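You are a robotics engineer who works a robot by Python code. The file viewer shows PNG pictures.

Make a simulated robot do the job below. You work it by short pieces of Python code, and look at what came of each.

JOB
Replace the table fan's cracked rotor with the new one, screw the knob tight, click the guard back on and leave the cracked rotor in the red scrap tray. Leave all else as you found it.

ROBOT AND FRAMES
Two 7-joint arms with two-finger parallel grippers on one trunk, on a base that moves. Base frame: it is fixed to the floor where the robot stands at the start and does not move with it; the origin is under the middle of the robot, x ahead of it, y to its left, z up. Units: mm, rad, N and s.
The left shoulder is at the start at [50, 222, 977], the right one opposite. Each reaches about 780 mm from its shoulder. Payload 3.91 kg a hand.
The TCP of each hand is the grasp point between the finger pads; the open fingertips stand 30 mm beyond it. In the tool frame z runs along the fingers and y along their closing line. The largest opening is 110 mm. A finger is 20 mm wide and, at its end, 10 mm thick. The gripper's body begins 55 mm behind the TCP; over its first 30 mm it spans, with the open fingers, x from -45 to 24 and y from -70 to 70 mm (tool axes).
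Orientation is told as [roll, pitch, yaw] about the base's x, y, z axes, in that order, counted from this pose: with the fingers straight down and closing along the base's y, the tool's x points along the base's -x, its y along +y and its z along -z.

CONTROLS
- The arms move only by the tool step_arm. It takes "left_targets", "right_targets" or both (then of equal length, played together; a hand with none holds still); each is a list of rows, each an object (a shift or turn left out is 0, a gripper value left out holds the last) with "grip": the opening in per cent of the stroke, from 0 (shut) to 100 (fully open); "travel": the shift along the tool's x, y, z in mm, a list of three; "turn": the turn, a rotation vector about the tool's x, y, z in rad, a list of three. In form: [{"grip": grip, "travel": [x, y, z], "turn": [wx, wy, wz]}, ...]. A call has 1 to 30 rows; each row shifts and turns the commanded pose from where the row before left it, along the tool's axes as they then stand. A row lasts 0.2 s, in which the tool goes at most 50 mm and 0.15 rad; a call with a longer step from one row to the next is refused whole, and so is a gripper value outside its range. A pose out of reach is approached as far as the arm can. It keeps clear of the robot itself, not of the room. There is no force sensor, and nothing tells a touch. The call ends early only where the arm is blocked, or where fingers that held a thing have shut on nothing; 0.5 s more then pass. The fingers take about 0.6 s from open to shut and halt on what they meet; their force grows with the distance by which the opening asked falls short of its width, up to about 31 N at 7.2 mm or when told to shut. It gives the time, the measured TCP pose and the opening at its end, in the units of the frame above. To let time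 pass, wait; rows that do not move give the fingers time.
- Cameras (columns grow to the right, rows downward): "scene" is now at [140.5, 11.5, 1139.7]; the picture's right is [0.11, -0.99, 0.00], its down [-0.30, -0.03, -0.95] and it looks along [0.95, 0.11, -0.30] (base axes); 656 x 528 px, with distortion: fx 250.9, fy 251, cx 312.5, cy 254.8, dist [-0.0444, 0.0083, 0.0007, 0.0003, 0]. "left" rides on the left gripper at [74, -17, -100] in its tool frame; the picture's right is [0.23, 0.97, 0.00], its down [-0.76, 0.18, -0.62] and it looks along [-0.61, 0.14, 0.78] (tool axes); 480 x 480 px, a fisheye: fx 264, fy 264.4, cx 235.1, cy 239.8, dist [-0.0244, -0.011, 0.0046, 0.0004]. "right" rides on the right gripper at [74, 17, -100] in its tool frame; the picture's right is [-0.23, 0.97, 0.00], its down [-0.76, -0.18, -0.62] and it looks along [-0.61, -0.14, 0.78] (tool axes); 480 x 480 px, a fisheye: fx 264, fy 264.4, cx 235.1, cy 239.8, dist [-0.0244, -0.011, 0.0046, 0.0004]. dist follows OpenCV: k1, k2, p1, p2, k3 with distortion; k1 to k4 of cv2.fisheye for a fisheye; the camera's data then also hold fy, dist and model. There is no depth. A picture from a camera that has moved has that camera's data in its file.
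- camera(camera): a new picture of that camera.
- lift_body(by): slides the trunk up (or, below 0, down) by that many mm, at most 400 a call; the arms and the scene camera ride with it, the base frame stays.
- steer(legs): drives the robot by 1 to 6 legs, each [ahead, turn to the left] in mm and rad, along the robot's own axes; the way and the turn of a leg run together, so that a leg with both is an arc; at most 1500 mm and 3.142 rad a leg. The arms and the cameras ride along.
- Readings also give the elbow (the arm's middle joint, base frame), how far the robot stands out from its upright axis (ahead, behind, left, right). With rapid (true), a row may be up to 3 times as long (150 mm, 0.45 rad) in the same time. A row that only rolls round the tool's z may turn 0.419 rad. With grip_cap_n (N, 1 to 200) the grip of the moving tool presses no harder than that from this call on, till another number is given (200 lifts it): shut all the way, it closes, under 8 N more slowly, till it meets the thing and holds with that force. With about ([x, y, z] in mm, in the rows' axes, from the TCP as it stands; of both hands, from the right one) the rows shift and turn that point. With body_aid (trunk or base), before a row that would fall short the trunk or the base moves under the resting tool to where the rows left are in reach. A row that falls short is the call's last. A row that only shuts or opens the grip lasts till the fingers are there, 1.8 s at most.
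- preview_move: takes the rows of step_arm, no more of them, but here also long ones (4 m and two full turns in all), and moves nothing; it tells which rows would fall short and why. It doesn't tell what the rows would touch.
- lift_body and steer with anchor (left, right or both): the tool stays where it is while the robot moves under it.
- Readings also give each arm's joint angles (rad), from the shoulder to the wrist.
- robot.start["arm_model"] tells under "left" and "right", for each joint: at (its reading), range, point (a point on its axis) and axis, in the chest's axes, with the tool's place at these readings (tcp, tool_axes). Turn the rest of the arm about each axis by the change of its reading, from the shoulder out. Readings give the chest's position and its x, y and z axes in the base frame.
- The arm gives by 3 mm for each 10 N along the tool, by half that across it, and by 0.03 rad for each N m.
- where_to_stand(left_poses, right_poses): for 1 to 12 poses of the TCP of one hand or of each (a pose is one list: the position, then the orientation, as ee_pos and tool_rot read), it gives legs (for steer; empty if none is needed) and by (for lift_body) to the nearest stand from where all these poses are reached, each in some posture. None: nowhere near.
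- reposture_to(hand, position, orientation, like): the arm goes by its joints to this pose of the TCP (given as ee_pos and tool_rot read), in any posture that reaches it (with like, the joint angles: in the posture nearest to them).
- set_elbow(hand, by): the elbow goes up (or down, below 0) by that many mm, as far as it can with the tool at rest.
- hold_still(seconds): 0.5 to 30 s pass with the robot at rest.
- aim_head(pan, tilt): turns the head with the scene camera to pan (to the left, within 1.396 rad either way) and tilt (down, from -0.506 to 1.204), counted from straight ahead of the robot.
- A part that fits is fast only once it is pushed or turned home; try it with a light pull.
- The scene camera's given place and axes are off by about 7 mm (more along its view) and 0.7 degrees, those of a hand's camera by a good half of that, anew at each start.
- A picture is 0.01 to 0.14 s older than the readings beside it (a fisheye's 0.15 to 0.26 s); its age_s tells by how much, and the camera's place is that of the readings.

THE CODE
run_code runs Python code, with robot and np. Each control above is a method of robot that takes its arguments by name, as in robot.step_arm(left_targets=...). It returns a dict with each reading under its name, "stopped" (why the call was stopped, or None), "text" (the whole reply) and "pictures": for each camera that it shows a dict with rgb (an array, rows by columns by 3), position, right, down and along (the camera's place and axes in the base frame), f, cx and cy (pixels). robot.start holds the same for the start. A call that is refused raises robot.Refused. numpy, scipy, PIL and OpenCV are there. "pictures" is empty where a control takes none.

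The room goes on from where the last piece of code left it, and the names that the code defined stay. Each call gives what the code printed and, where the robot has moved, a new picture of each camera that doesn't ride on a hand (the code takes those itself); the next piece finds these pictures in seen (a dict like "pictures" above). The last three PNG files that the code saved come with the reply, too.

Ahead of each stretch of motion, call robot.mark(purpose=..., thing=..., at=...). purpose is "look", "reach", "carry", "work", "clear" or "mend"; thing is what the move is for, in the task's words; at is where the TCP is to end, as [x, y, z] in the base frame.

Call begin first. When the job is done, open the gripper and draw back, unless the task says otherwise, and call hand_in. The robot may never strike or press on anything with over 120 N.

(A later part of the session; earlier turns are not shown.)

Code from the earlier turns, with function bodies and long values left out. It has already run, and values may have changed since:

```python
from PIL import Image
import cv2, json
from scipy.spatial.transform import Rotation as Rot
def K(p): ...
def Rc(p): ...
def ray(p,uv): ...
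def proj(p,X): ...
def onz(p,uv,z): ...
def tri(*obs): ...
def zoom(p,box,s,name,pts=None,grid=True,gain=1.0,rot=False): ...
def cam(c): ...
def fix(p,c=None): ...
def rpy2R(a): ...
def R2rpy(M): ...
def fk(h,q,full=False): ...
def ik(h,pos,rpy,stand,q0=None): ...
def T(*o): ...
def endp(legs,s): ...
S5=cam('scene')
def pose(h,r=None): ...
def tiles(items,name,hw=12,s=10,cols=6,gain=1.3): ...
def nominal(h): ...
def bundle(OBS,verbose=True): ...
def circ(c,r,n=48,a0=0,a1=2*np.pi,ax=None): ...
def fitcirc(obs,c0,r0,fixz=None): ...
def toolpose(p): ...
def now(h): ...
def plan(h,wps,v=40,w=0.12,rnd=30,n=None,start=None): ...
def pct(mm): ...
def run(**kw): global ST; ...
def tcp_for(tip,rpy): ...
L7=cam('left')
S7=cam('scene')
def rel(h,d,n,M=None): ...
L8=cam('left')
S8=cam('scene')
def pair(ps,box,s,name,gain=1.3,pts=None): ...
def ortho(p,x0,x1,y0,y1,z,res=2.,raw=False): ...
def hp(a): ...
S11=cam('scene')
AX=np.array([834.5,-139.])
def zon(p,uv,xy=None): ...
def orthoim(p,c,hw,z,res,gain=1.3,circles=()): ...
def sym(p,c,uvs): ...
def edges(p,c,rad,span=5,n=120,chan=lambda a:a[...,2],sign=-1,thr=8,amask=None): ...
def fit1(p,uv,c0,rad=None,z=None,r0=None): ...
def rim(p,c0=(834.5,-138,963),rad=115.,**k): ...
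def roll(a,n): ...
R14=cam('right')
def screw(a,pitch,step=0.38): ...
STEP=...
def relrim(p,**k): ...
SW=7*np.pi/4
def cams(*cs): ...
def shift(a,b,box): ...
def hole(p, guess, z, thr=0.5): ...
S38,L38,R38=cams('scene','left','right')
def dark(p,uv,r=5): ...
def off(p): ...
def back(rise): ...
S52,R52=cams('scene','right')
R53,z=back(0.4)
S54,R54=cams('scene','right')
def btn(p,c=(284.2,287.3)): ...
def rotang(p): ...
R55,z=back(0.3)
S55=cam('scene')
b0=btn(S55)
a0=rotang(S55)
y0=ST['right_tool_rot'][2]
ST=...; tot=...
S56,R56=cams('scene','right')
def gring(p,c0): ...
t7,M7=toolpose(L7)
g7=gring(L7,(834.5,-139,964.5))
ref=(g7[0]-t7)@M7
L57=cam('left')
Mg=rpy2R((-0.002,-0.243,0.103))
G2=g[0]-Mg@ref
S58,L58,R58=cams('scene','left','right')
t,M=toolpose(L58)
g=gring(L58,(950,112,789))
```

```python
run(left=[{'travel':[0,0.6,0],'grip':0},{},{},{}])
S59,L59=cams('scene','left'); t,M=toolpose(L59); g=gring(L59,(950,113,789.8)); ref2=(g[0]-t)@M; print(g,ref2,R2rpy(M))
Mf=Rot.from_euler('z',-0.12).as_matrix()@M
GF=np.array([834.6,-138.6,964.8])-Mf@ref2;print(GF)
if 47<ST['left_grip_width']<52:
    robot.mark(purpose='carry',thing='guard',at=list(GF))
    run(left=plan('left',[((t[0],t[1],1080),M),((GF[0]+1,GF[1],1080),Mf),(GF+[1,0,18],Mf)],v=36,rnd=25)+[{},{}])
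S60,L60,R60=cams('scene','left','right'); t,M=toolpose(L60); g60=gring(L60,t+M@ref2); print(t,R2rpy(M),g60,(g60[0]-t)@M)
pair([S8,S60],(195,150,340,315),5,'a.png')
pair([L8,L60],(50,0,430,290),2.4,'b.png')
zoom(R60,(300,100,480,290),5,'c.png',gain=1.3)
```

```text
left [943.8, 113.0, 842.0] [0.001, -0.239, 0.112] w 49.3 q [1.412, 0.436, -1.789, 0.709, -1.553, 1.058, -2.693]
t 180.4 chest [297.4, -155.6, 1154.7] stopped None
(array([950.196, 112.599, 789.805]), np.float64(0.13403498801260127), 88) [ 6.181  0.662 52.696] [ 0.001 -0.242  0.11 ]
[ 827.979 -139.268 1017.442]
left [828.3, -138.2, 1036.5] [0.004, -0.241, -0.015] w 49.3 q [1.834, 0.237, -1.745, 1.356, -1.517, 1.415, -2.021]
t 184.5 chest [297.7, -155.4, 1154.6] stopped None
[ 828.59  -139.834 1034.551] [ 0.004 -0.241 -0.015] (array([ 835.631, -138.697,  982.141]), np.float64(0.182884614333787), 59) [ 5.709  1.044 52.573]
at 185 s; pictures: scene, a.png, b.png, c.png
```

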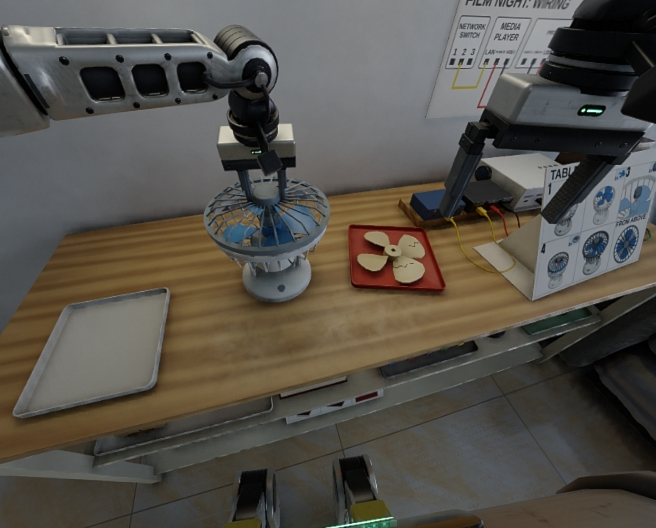

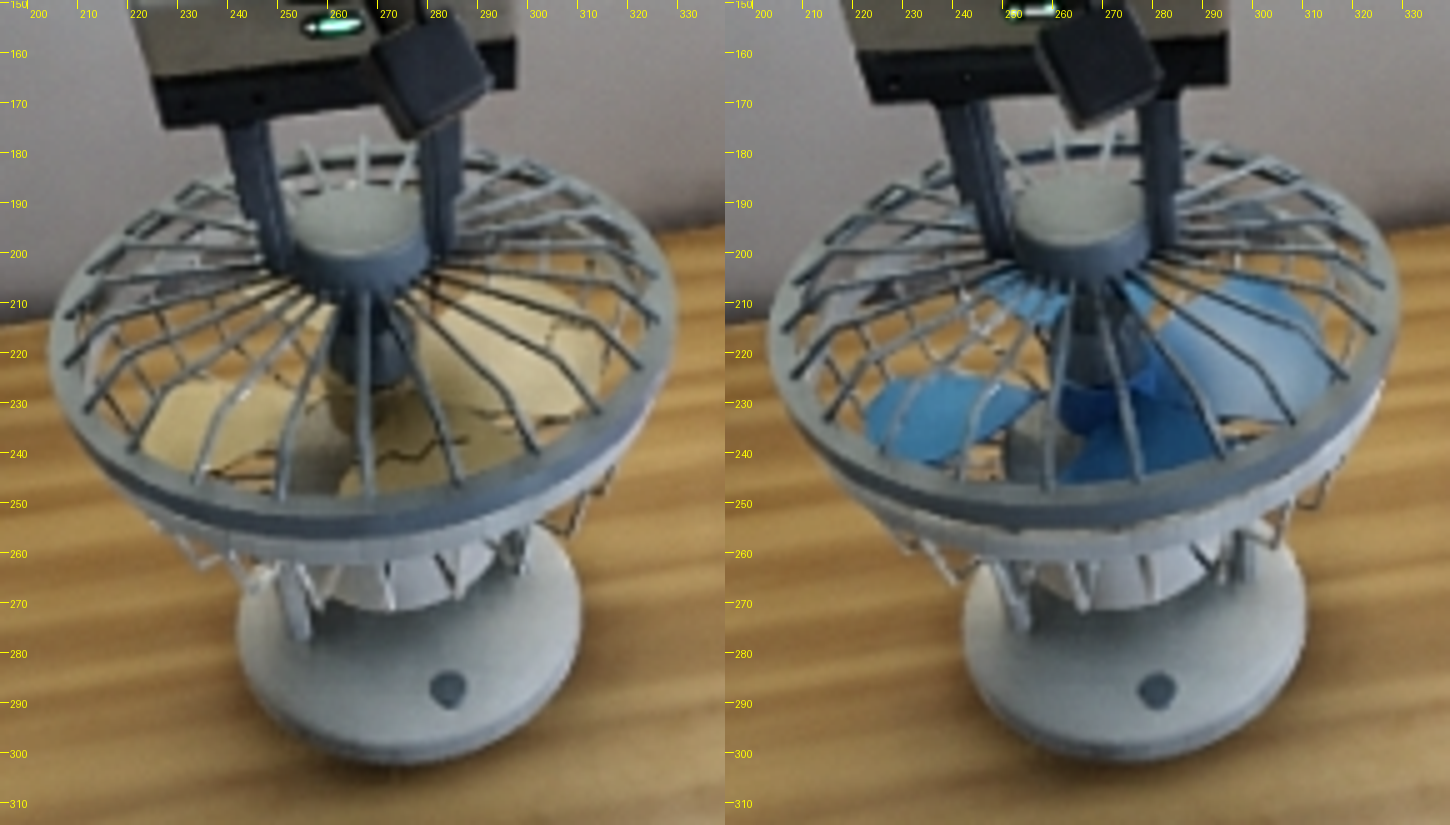

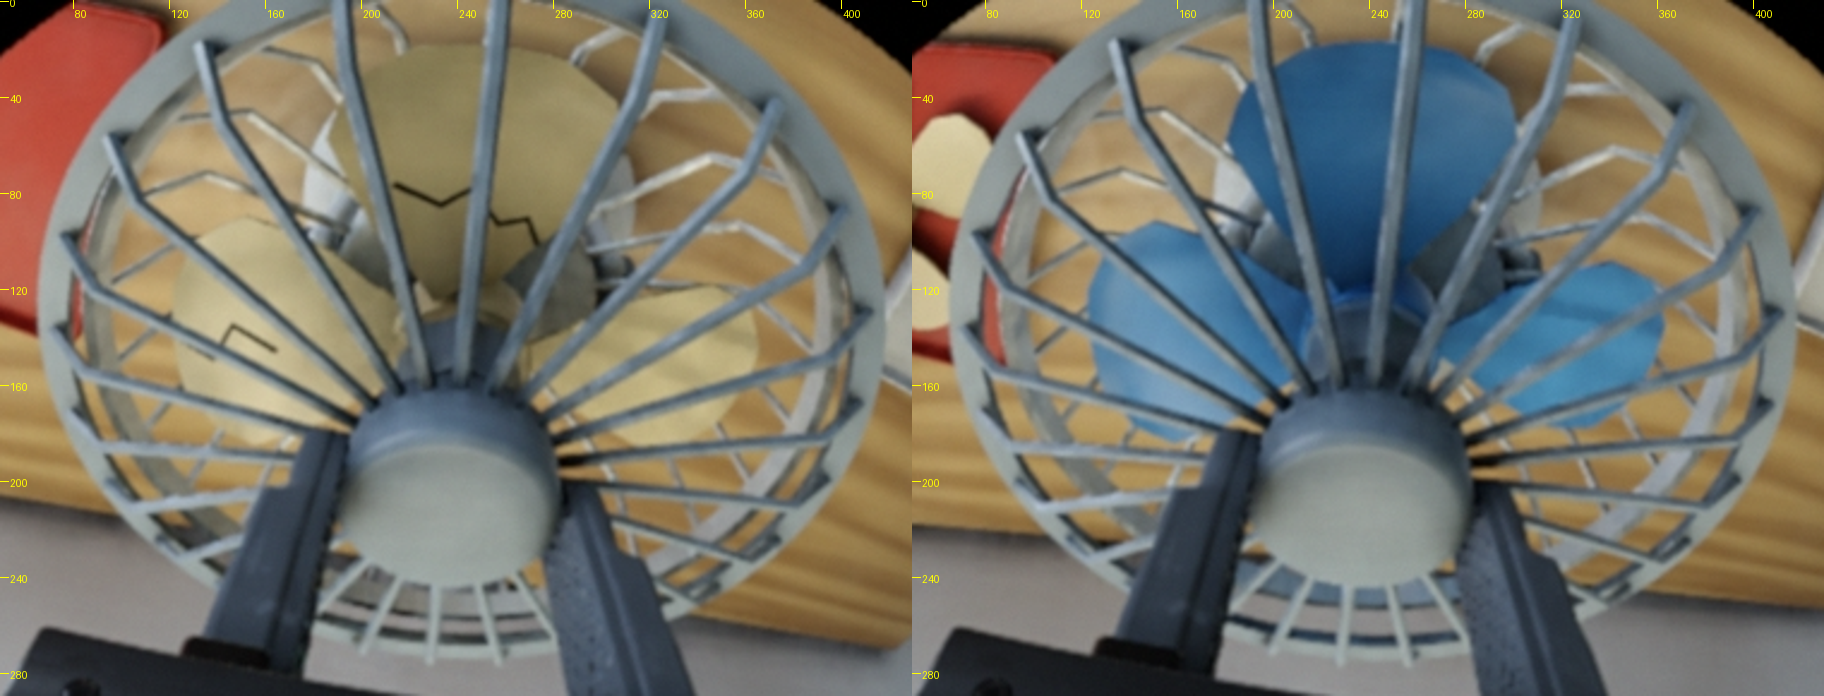

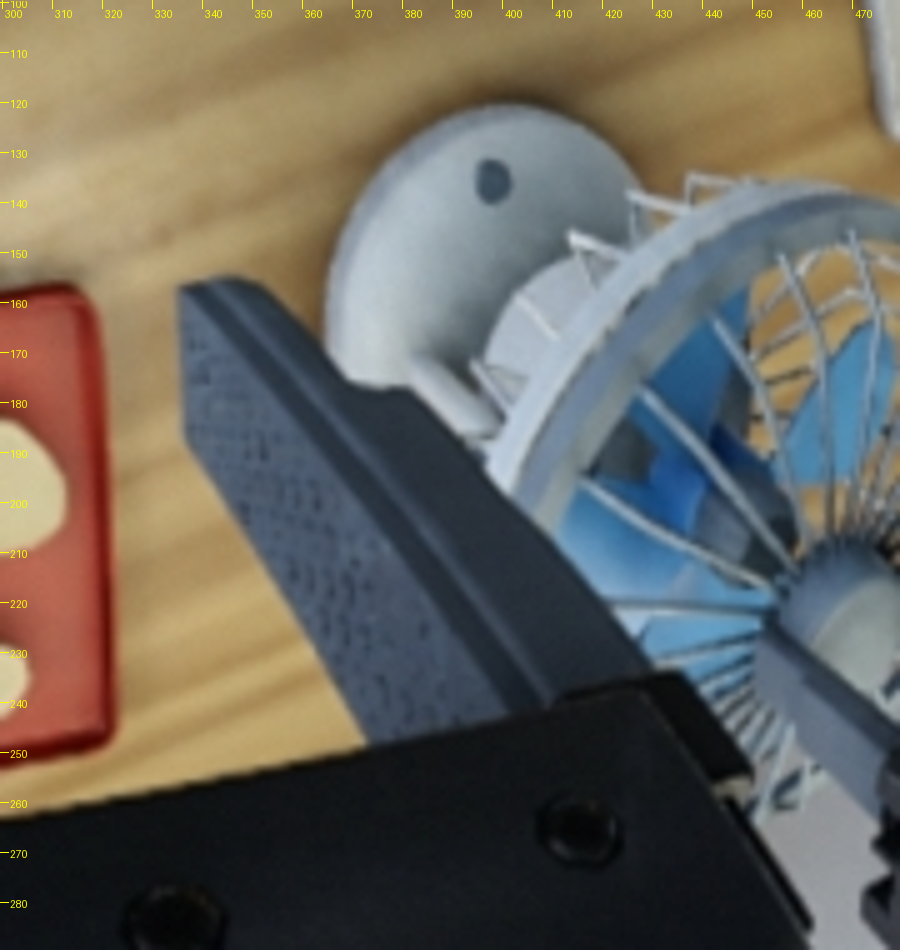

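```python
ch=lambda a:200*(a[...,2]-a[...,0])/(a[...,2]+a[...,0]+20)
c38=rim(L38)[0]; uv=edges(L38,c38-[0,0,11],110,span=3,chan=ch,sign=1,thr=5,n=240)
for dz in (9,11,13): print(dz,fit1(L38,uv,c38,z=c38[2]-dz,r0=110),c38)
def inner(p,rad=110.):
    c=np.array([834.6,-138.6,950.])
    for sp in (4,2.5):
        uv=edges(p,c,rad,span=sp,chan=ch,sign=1,thr=5,n=240); c,e,n=fit1(p,uv,c,rad=rad)
    return c,round(e,2),n
def goff(p,rf=None):
    t,M=toolpose(p); i=inner(p); d=i[0]-(t+M@(ref2 if rf is None else rf)); print('tcp',t.round(1),R2rpy(M),'rim inner',i,'rim-guard',d.round(2)); return d
d7=goff(L7,ref);goff(L8,ref);d60=goff(L60)
zoom(L60,(50,0,430,290),3.5,'b.png',pts=proj(fix(L60),circ(inner(L60)[0],110,120)))
```

```text
9 (array([ 833.471, -137.745,  108.412]), np.float64(0.2266888905890596), 98) [ 834.108 -137.8    960.717]
11 (array([ 834.453, -137.815,  109.768]), np.float64(0.2301545271819947), 97) [ 834.108 -137.8    960.717]
13 (array([ 835.436, -137.886,  111.124]), np.float64(0.23362824777780133), 97) [ 834.108 -137.8    960.717]
tcp [ 828.  -139.7 1017.4] [-0.004 -0.247  0.105] rim inner (array([ 834.926, -138.963,  949.745]), np.float64(0.2), 101) rim-guard [ -0.05  -0.37 -15.04]
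tcp [ 827.1 -139.5 1030.9] [-0.004 -0.247  0.106] rim inner (array([ 835.24 , -137.889,  951.463]), np.float64(0.2), 98) rim-guard [  1.18   0.49 -26.84]
tcp [ 828.6 -139.8 1034.6] [ 0.004 -0.241 -0.015] rim inner (array([ 836.107, -139.096,  949.661]), np.float64(0.27), 98) rim-guard [  0.91  -0.02 -32.25]
at 185 s; pictures: b.png
```

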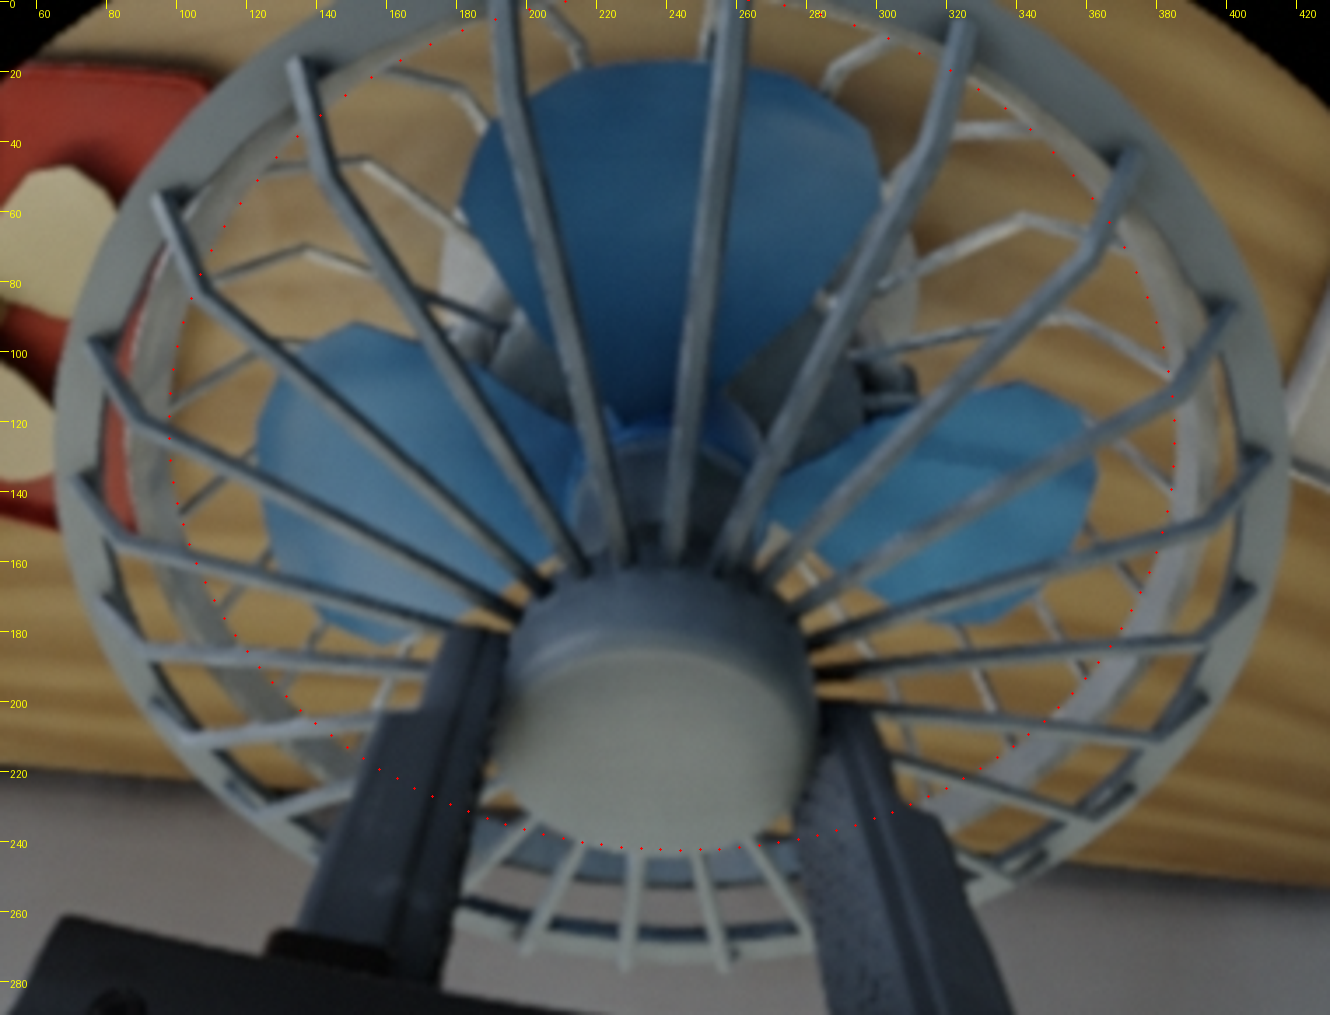

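```python
robot.mark(purpose='work',thing='guard',at=list(GF))
run(left=rel('left',(0.5,0,-3),1)+rel('left',(0,0,-14.2),5)+[{},{}])
S61,L61=cams('scene','left');d=goff(L61)
if d[2]>-20.5:
    run(left=rel('left',(0,0,-6),3)+[{},{}])
S62,L62=cams('scene','left');d=goff(L62)
t,M=toolpose(L62); g=gring(L62,t+M@ref2); print(g,(g[0]-t)@M)
pair([S7,S62],(195,150,340,315),5,'a.png')
pair([L7,L62],(50,0,430,290),2.4,'b.png')
```

```text
left [828.4, -137.7, 1017.7] [0.0, -0.242, -0.012] w 49.3 q [1.806, 0.243, -1.759, 1.368, -1.541, 1.386, -2.007]
t 186.2 chest [297.6, -155.3, 1154.7] stopped None
tcp [ 829.1 -139.4 1018.3] [ 0.001 -0.243 -0.013] rim inner (array([ 835.945, -139.11 ,  950.457]), np.float64(0.19), 119) rim-guard [  0.13  -0.37 -15.19]
left [828.2, -137.7, 1017.7] [-0.001, -0.251, -0.012] w 49.3 q [1.805, 0.243, -1.761, 1.372, -1.548, 1.382, -2.004]
t 187.3 chest [295.6, -152.9, 1156.7] stopped None
tcp [ 829.4 -138.9 1017.3] [ 0.002 -0.25  -0.014] rim inner (array([ 836.362, -138.558,  949.723]), np.float64(0.23), 114) rim-guard [ -0.06  -0.33 -14.95]
(array([ 836.49 , -138.181,  964.935]), np.float64(0.12938396512647898), 59) [ 6.051  0.705 52.457]
at 187 s; pictures: scene, a.png, b.png
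```

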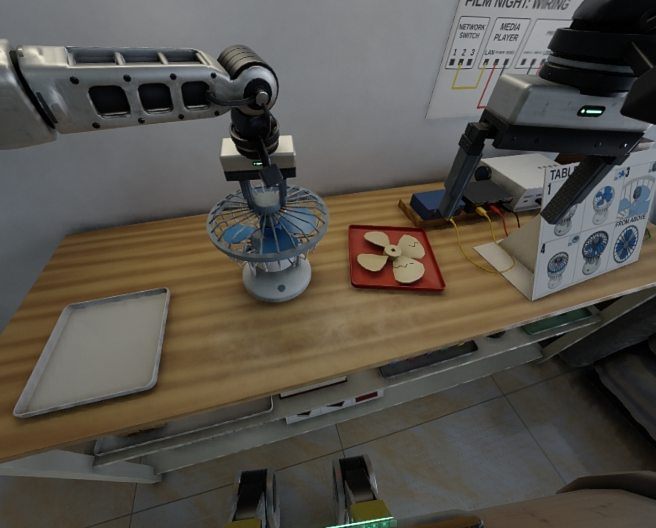

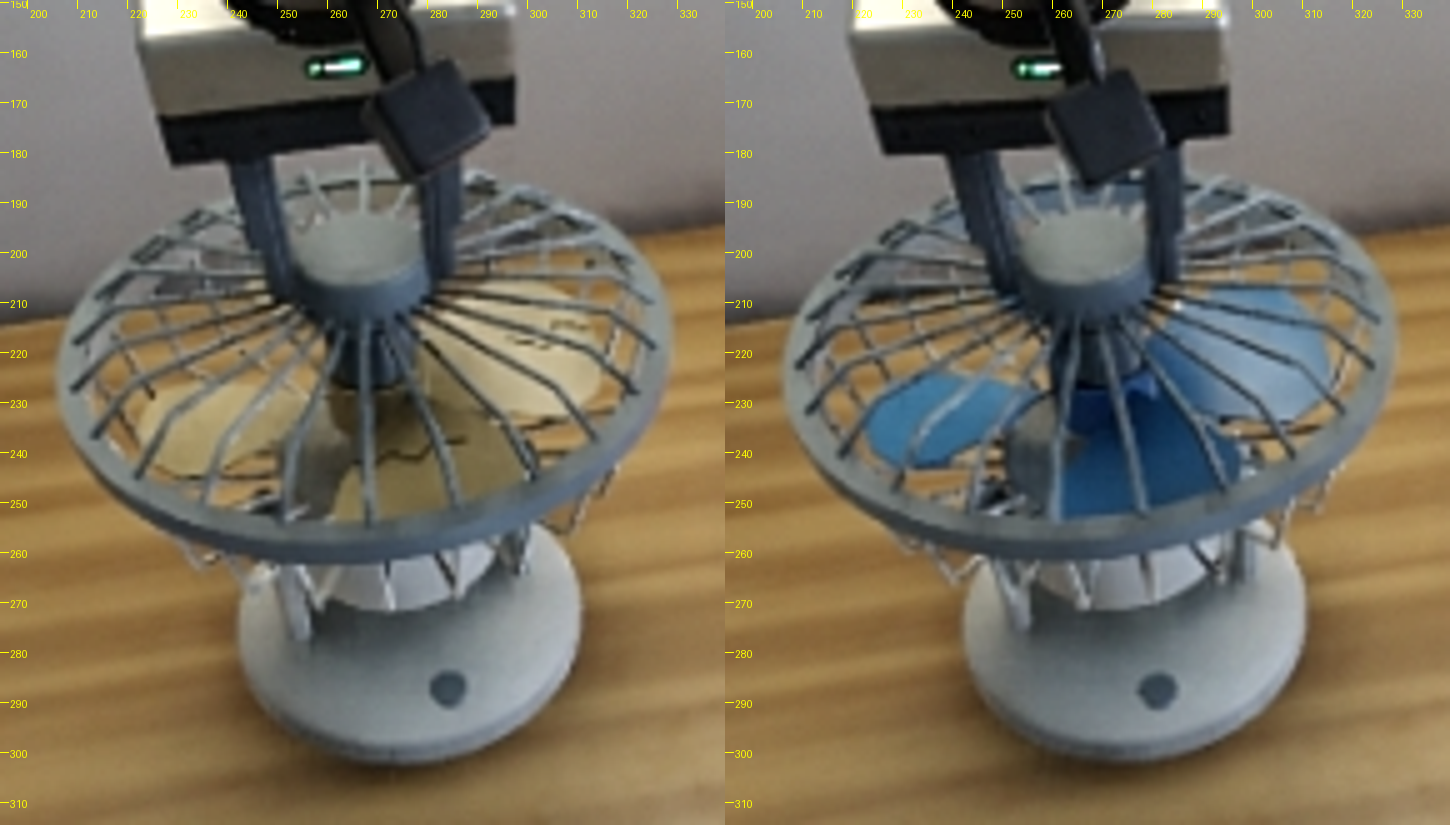

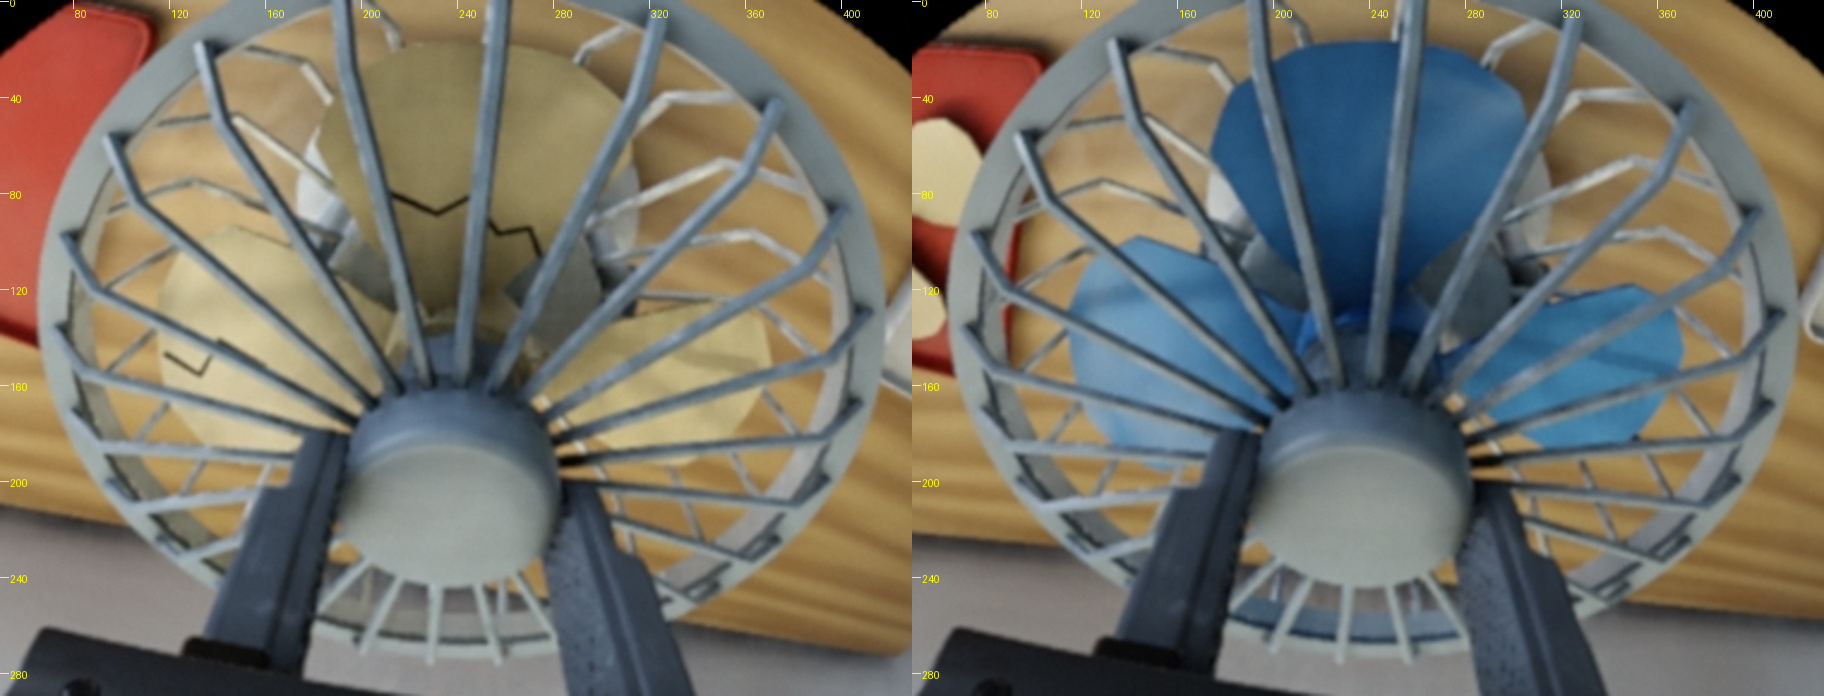

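```python
robot.mark(purpose='work',thing='guard',at=list(GF+[0,0,2]))
run(left=rel('left',(0,0,6),2)+rel('left',(0,0,2.1),2)+[{},{}])
S63,L63=cams('scene','left');d=goff(L63)
t,M=toolpose(L63); g=gring(L63,t+M@ref2); print(g,(g[0]-t)@M,inner(L63)[0]-g[0],btn(S62),btn(S63))
```

```text
left [828.3, -137.7, 1017.7] [-0.001, -0.246, -0.01] w 49.3 q [1.806, 0.243, -1.759, 1.372, -1.545, 1.384, -2.004]
t 188.6 chest [296.9, -154.0, 1155.5] stopped None
tcp [ 830.  -139.4 1017.6] [ 0.    -0.248 -0.014] rim inner (array([ 836.934, -139.298,  949.926]), np.float64(0.24), 117) rim-guard [ -0.04  -0.46 -15.11]
(array([ 837.091, -139.   ,  965.301]), np.float64(0.1756528235699477), 59) [ 6.002  0.498 52.469] [ -0.157  -0.298 -15.375] [281.03 287.73] [281.07 287.69]
at 189 s; pictures: scene
```

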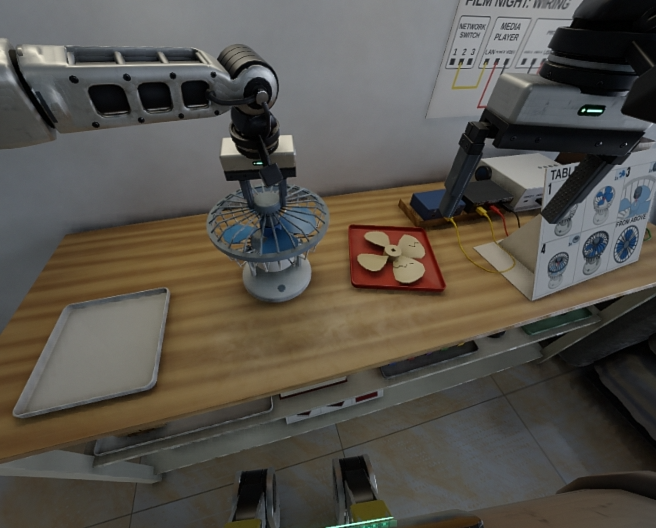

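```python
run(left=rel('left',(0,0,1.3),1)+[{},{}])
S64,L64=cams('scene','left');d=goff(L64)
t,M=toolpose(L64); g=gring(L64,t+M@ref2); print(g,(g[0]-t)@M,inner(L64)[0]-g[0],btn(S64))
```

```text
left [828.4, -137.7, 1017.7] [0.001, -0.244, -0.01] w 49.3 q [1.806, 0.243, -1.759, 1.37, -1.543, 1.386, -2.004]
t 189.3 chest [297.2, -154.0, 1155.5] stopped None
tcp [ 829.1 -139.  1018.7] [ 0.    -0.246 -0.012] rim inner (array([ 835.991, -138.906,  950.995]), np.float64(0.22), 112) rim-guard [  0.    -0.46 -15.14]
(array([ 836.112, -138.629,  966.39 ]), np.float64(0.11700059750172898), 60) [ 5.995  0.479 52.479] [ -0.121  -0.277 -15.394] [280.97 287.74]
at 189 s; pictures: scene
```

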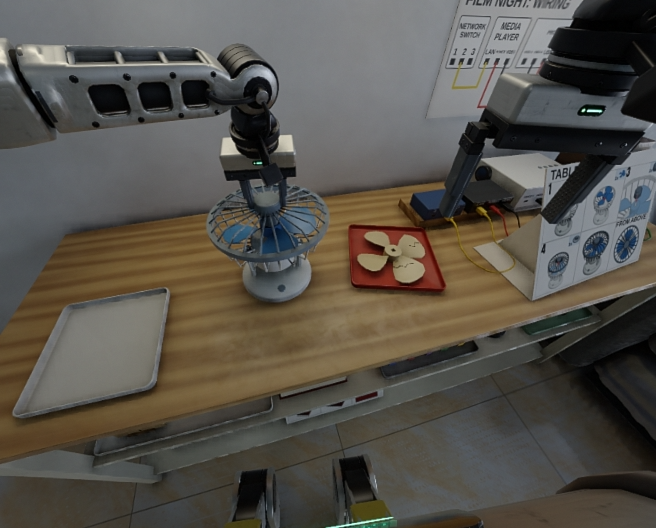

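```python
robot.mark(purpose='clear',thing='guard',at=[640,90,1140])
run(left=[{'grip':pct(72)},{}])
S65,L65=cams('scene','left');d=goff(L65)
t,M=toolpose(L65); g=gring(L65,t+M@ref2-[0,0,1.5]); print(g,(g[0]-t)@M,inner(L65)[0]-g[0],btn(S65))
```

```text
left [826.9, -139.4, 1018.7] [-0.001, -0.244, -0.01] w 71.7 q [1.808, 0.241, -1.758, 1.372, -1.541, 1.388, -2.002]
t 190.1 chest [296.7, -154.2, 1155.6] stopped None
tcp [ 827.5 -140.  1019.8] [ 0.001 -0.244 -0.015] rim inner (array([ 835.436, -138.565,  950.874]), np.float64(0.23), 105) rim-guard [  1.15   0.8  -16.28]
(array([ 835.646, -138.461,  966.472]), np.float64(0.13715243383053632), 60) [ 5.044  1.589 53.681] [ -0.211  -0.104 -15.598] [280.83 287.73]
at 190 s; pictures: scene
```

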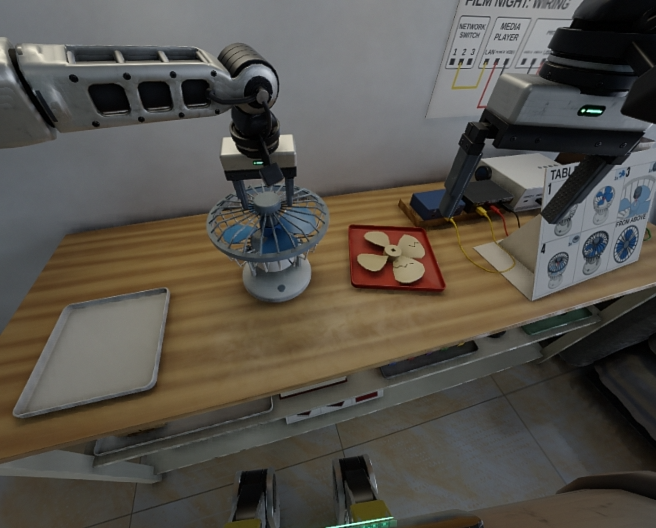

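```python
t,M=now('left')
rows=plan('left',[((t[0],t[1],1075),M),((640,90,1140),(0,0,0))],v=36,rnd=25); rows[4]['grip']=100
run(left=rows+[{}])
S66,L66,R66=cams('scene','left','right')
pair([S5,S66],(195,170,340,315),5.5,'a.png')
pair([S5,S66],(0,140,656,430),1.4,'b.png')
Image.fromarray(np.hstack([L66['rgb'],R66['rgb']])).resize((1728,864),Image.BICUBIC).save('c.png')
print('grey tray',shift(S5,S66,(120,372,175,405)),'card',shift(S5,S66,(525,255,610,305)),'fan turn deg',[round(float(np.degrees(np.arctan2(*(onz(fix(p),btn(p),807)[:2]-AX)[::-1]))),1) for p in (S5,S66)])
```

```text
left [639.6, 90.3, 1140.4] [0.004, -0.002, -0.002] w 109.9 q [2.11, 1.089, -1.564, 2.054, -1.112, 1.878, -2.084]
t 193.1 chest [296.8, -154.2, 1155.6] stopped None
grey tray (array([-0.26, -0.26], dtype=float32), 0.81) card (array([ 0.16, -0.23], dtype=float32), 0.985) fan turn deg [-165.7, -172.1]
at 193 s; pictures: scene, a.png, b.png, c.png
```

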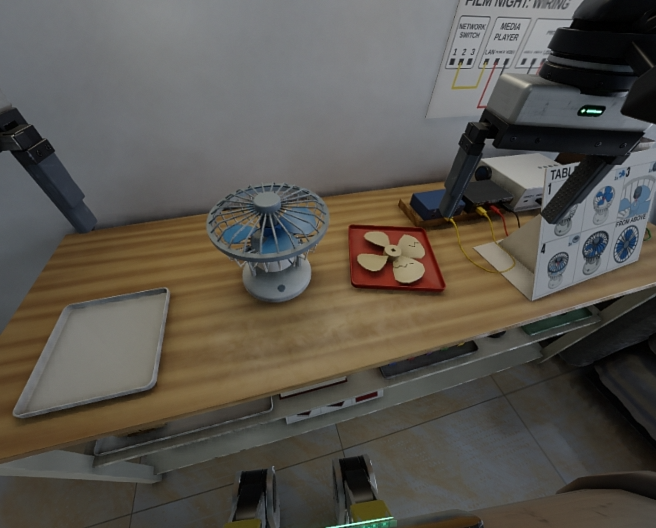

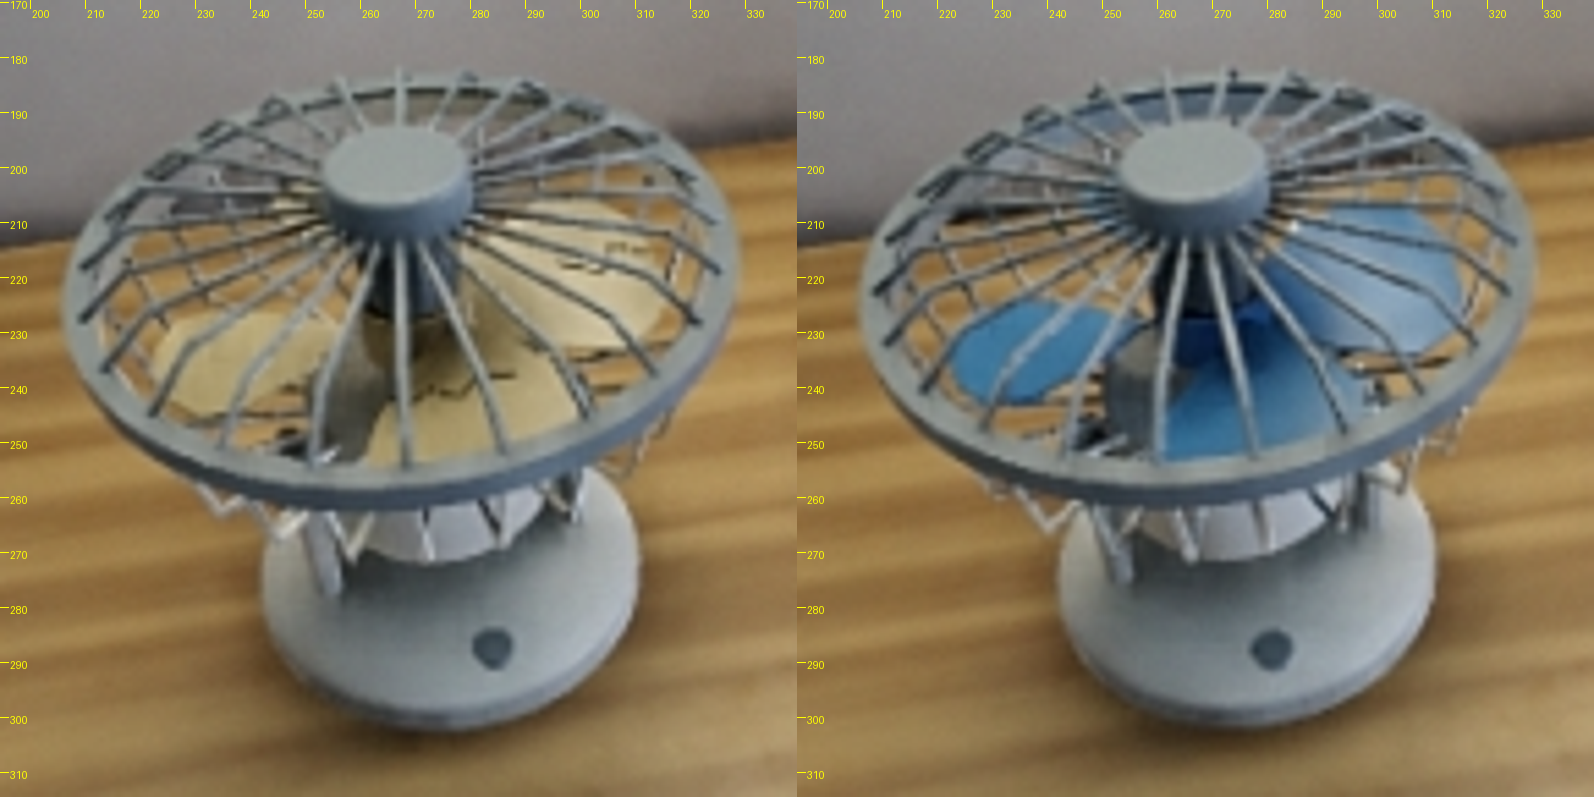

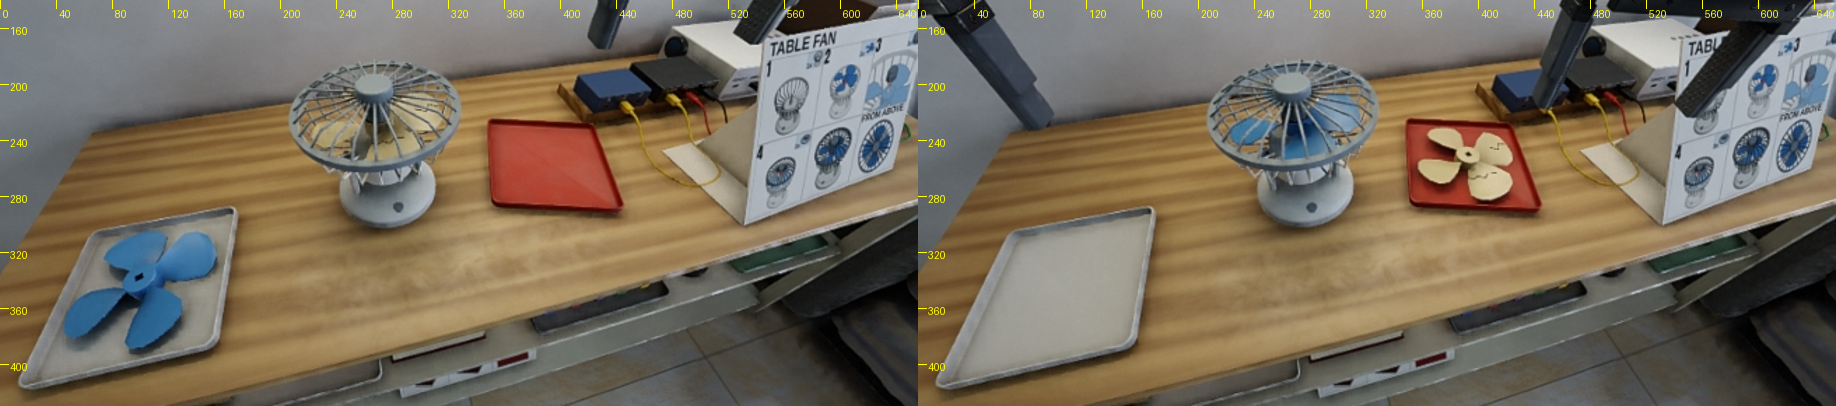

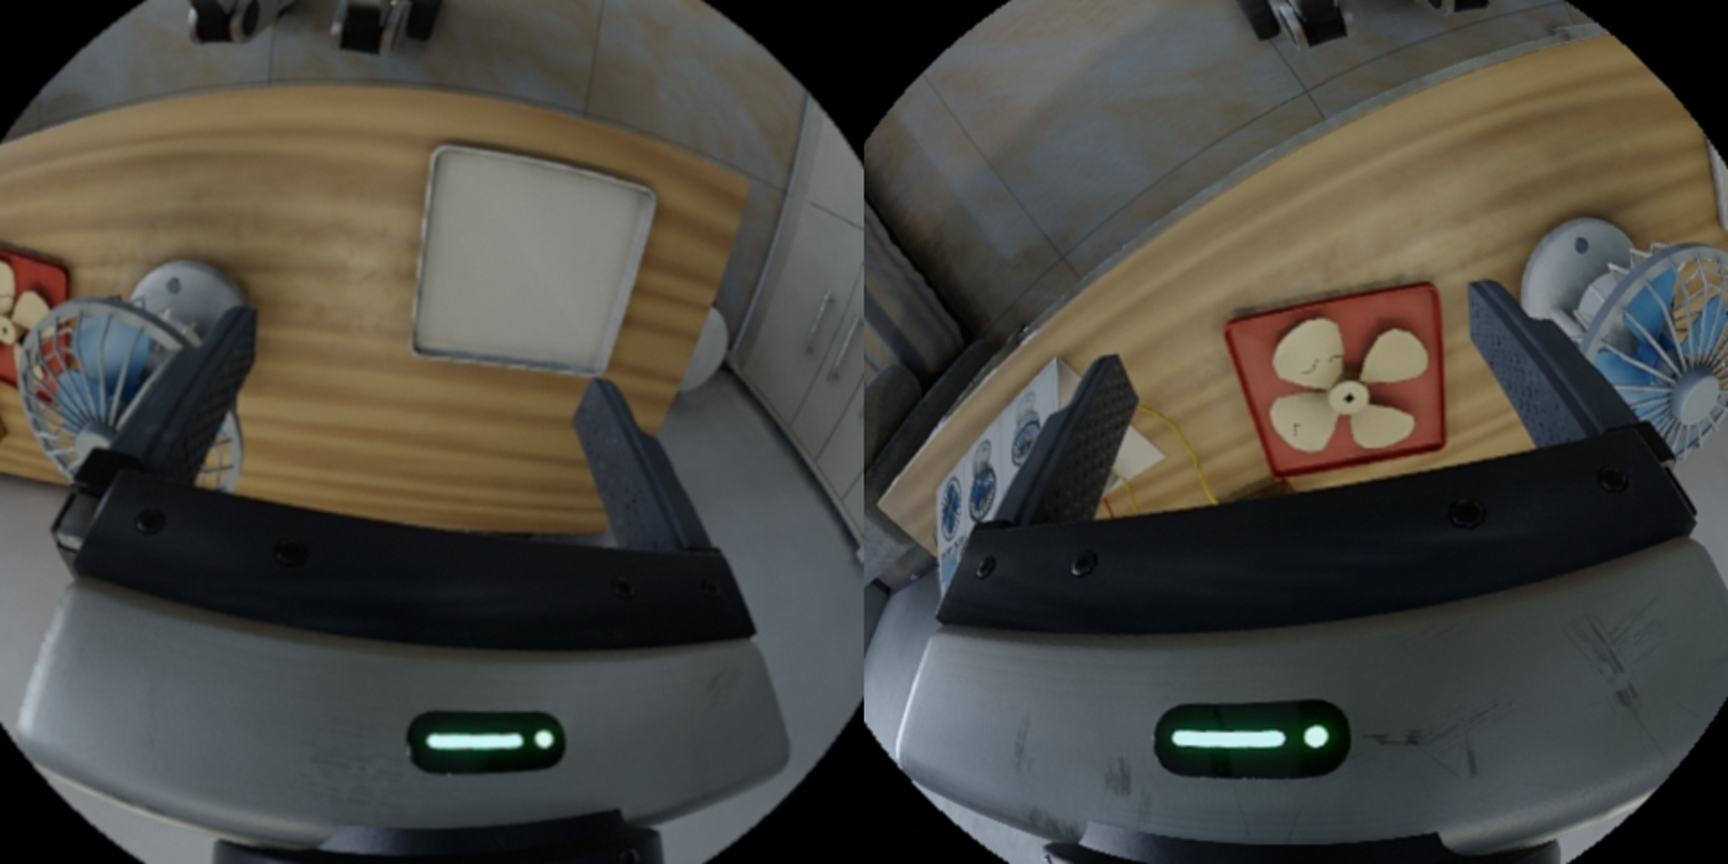

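Request:
hand_in()

```text
Handed in.
```

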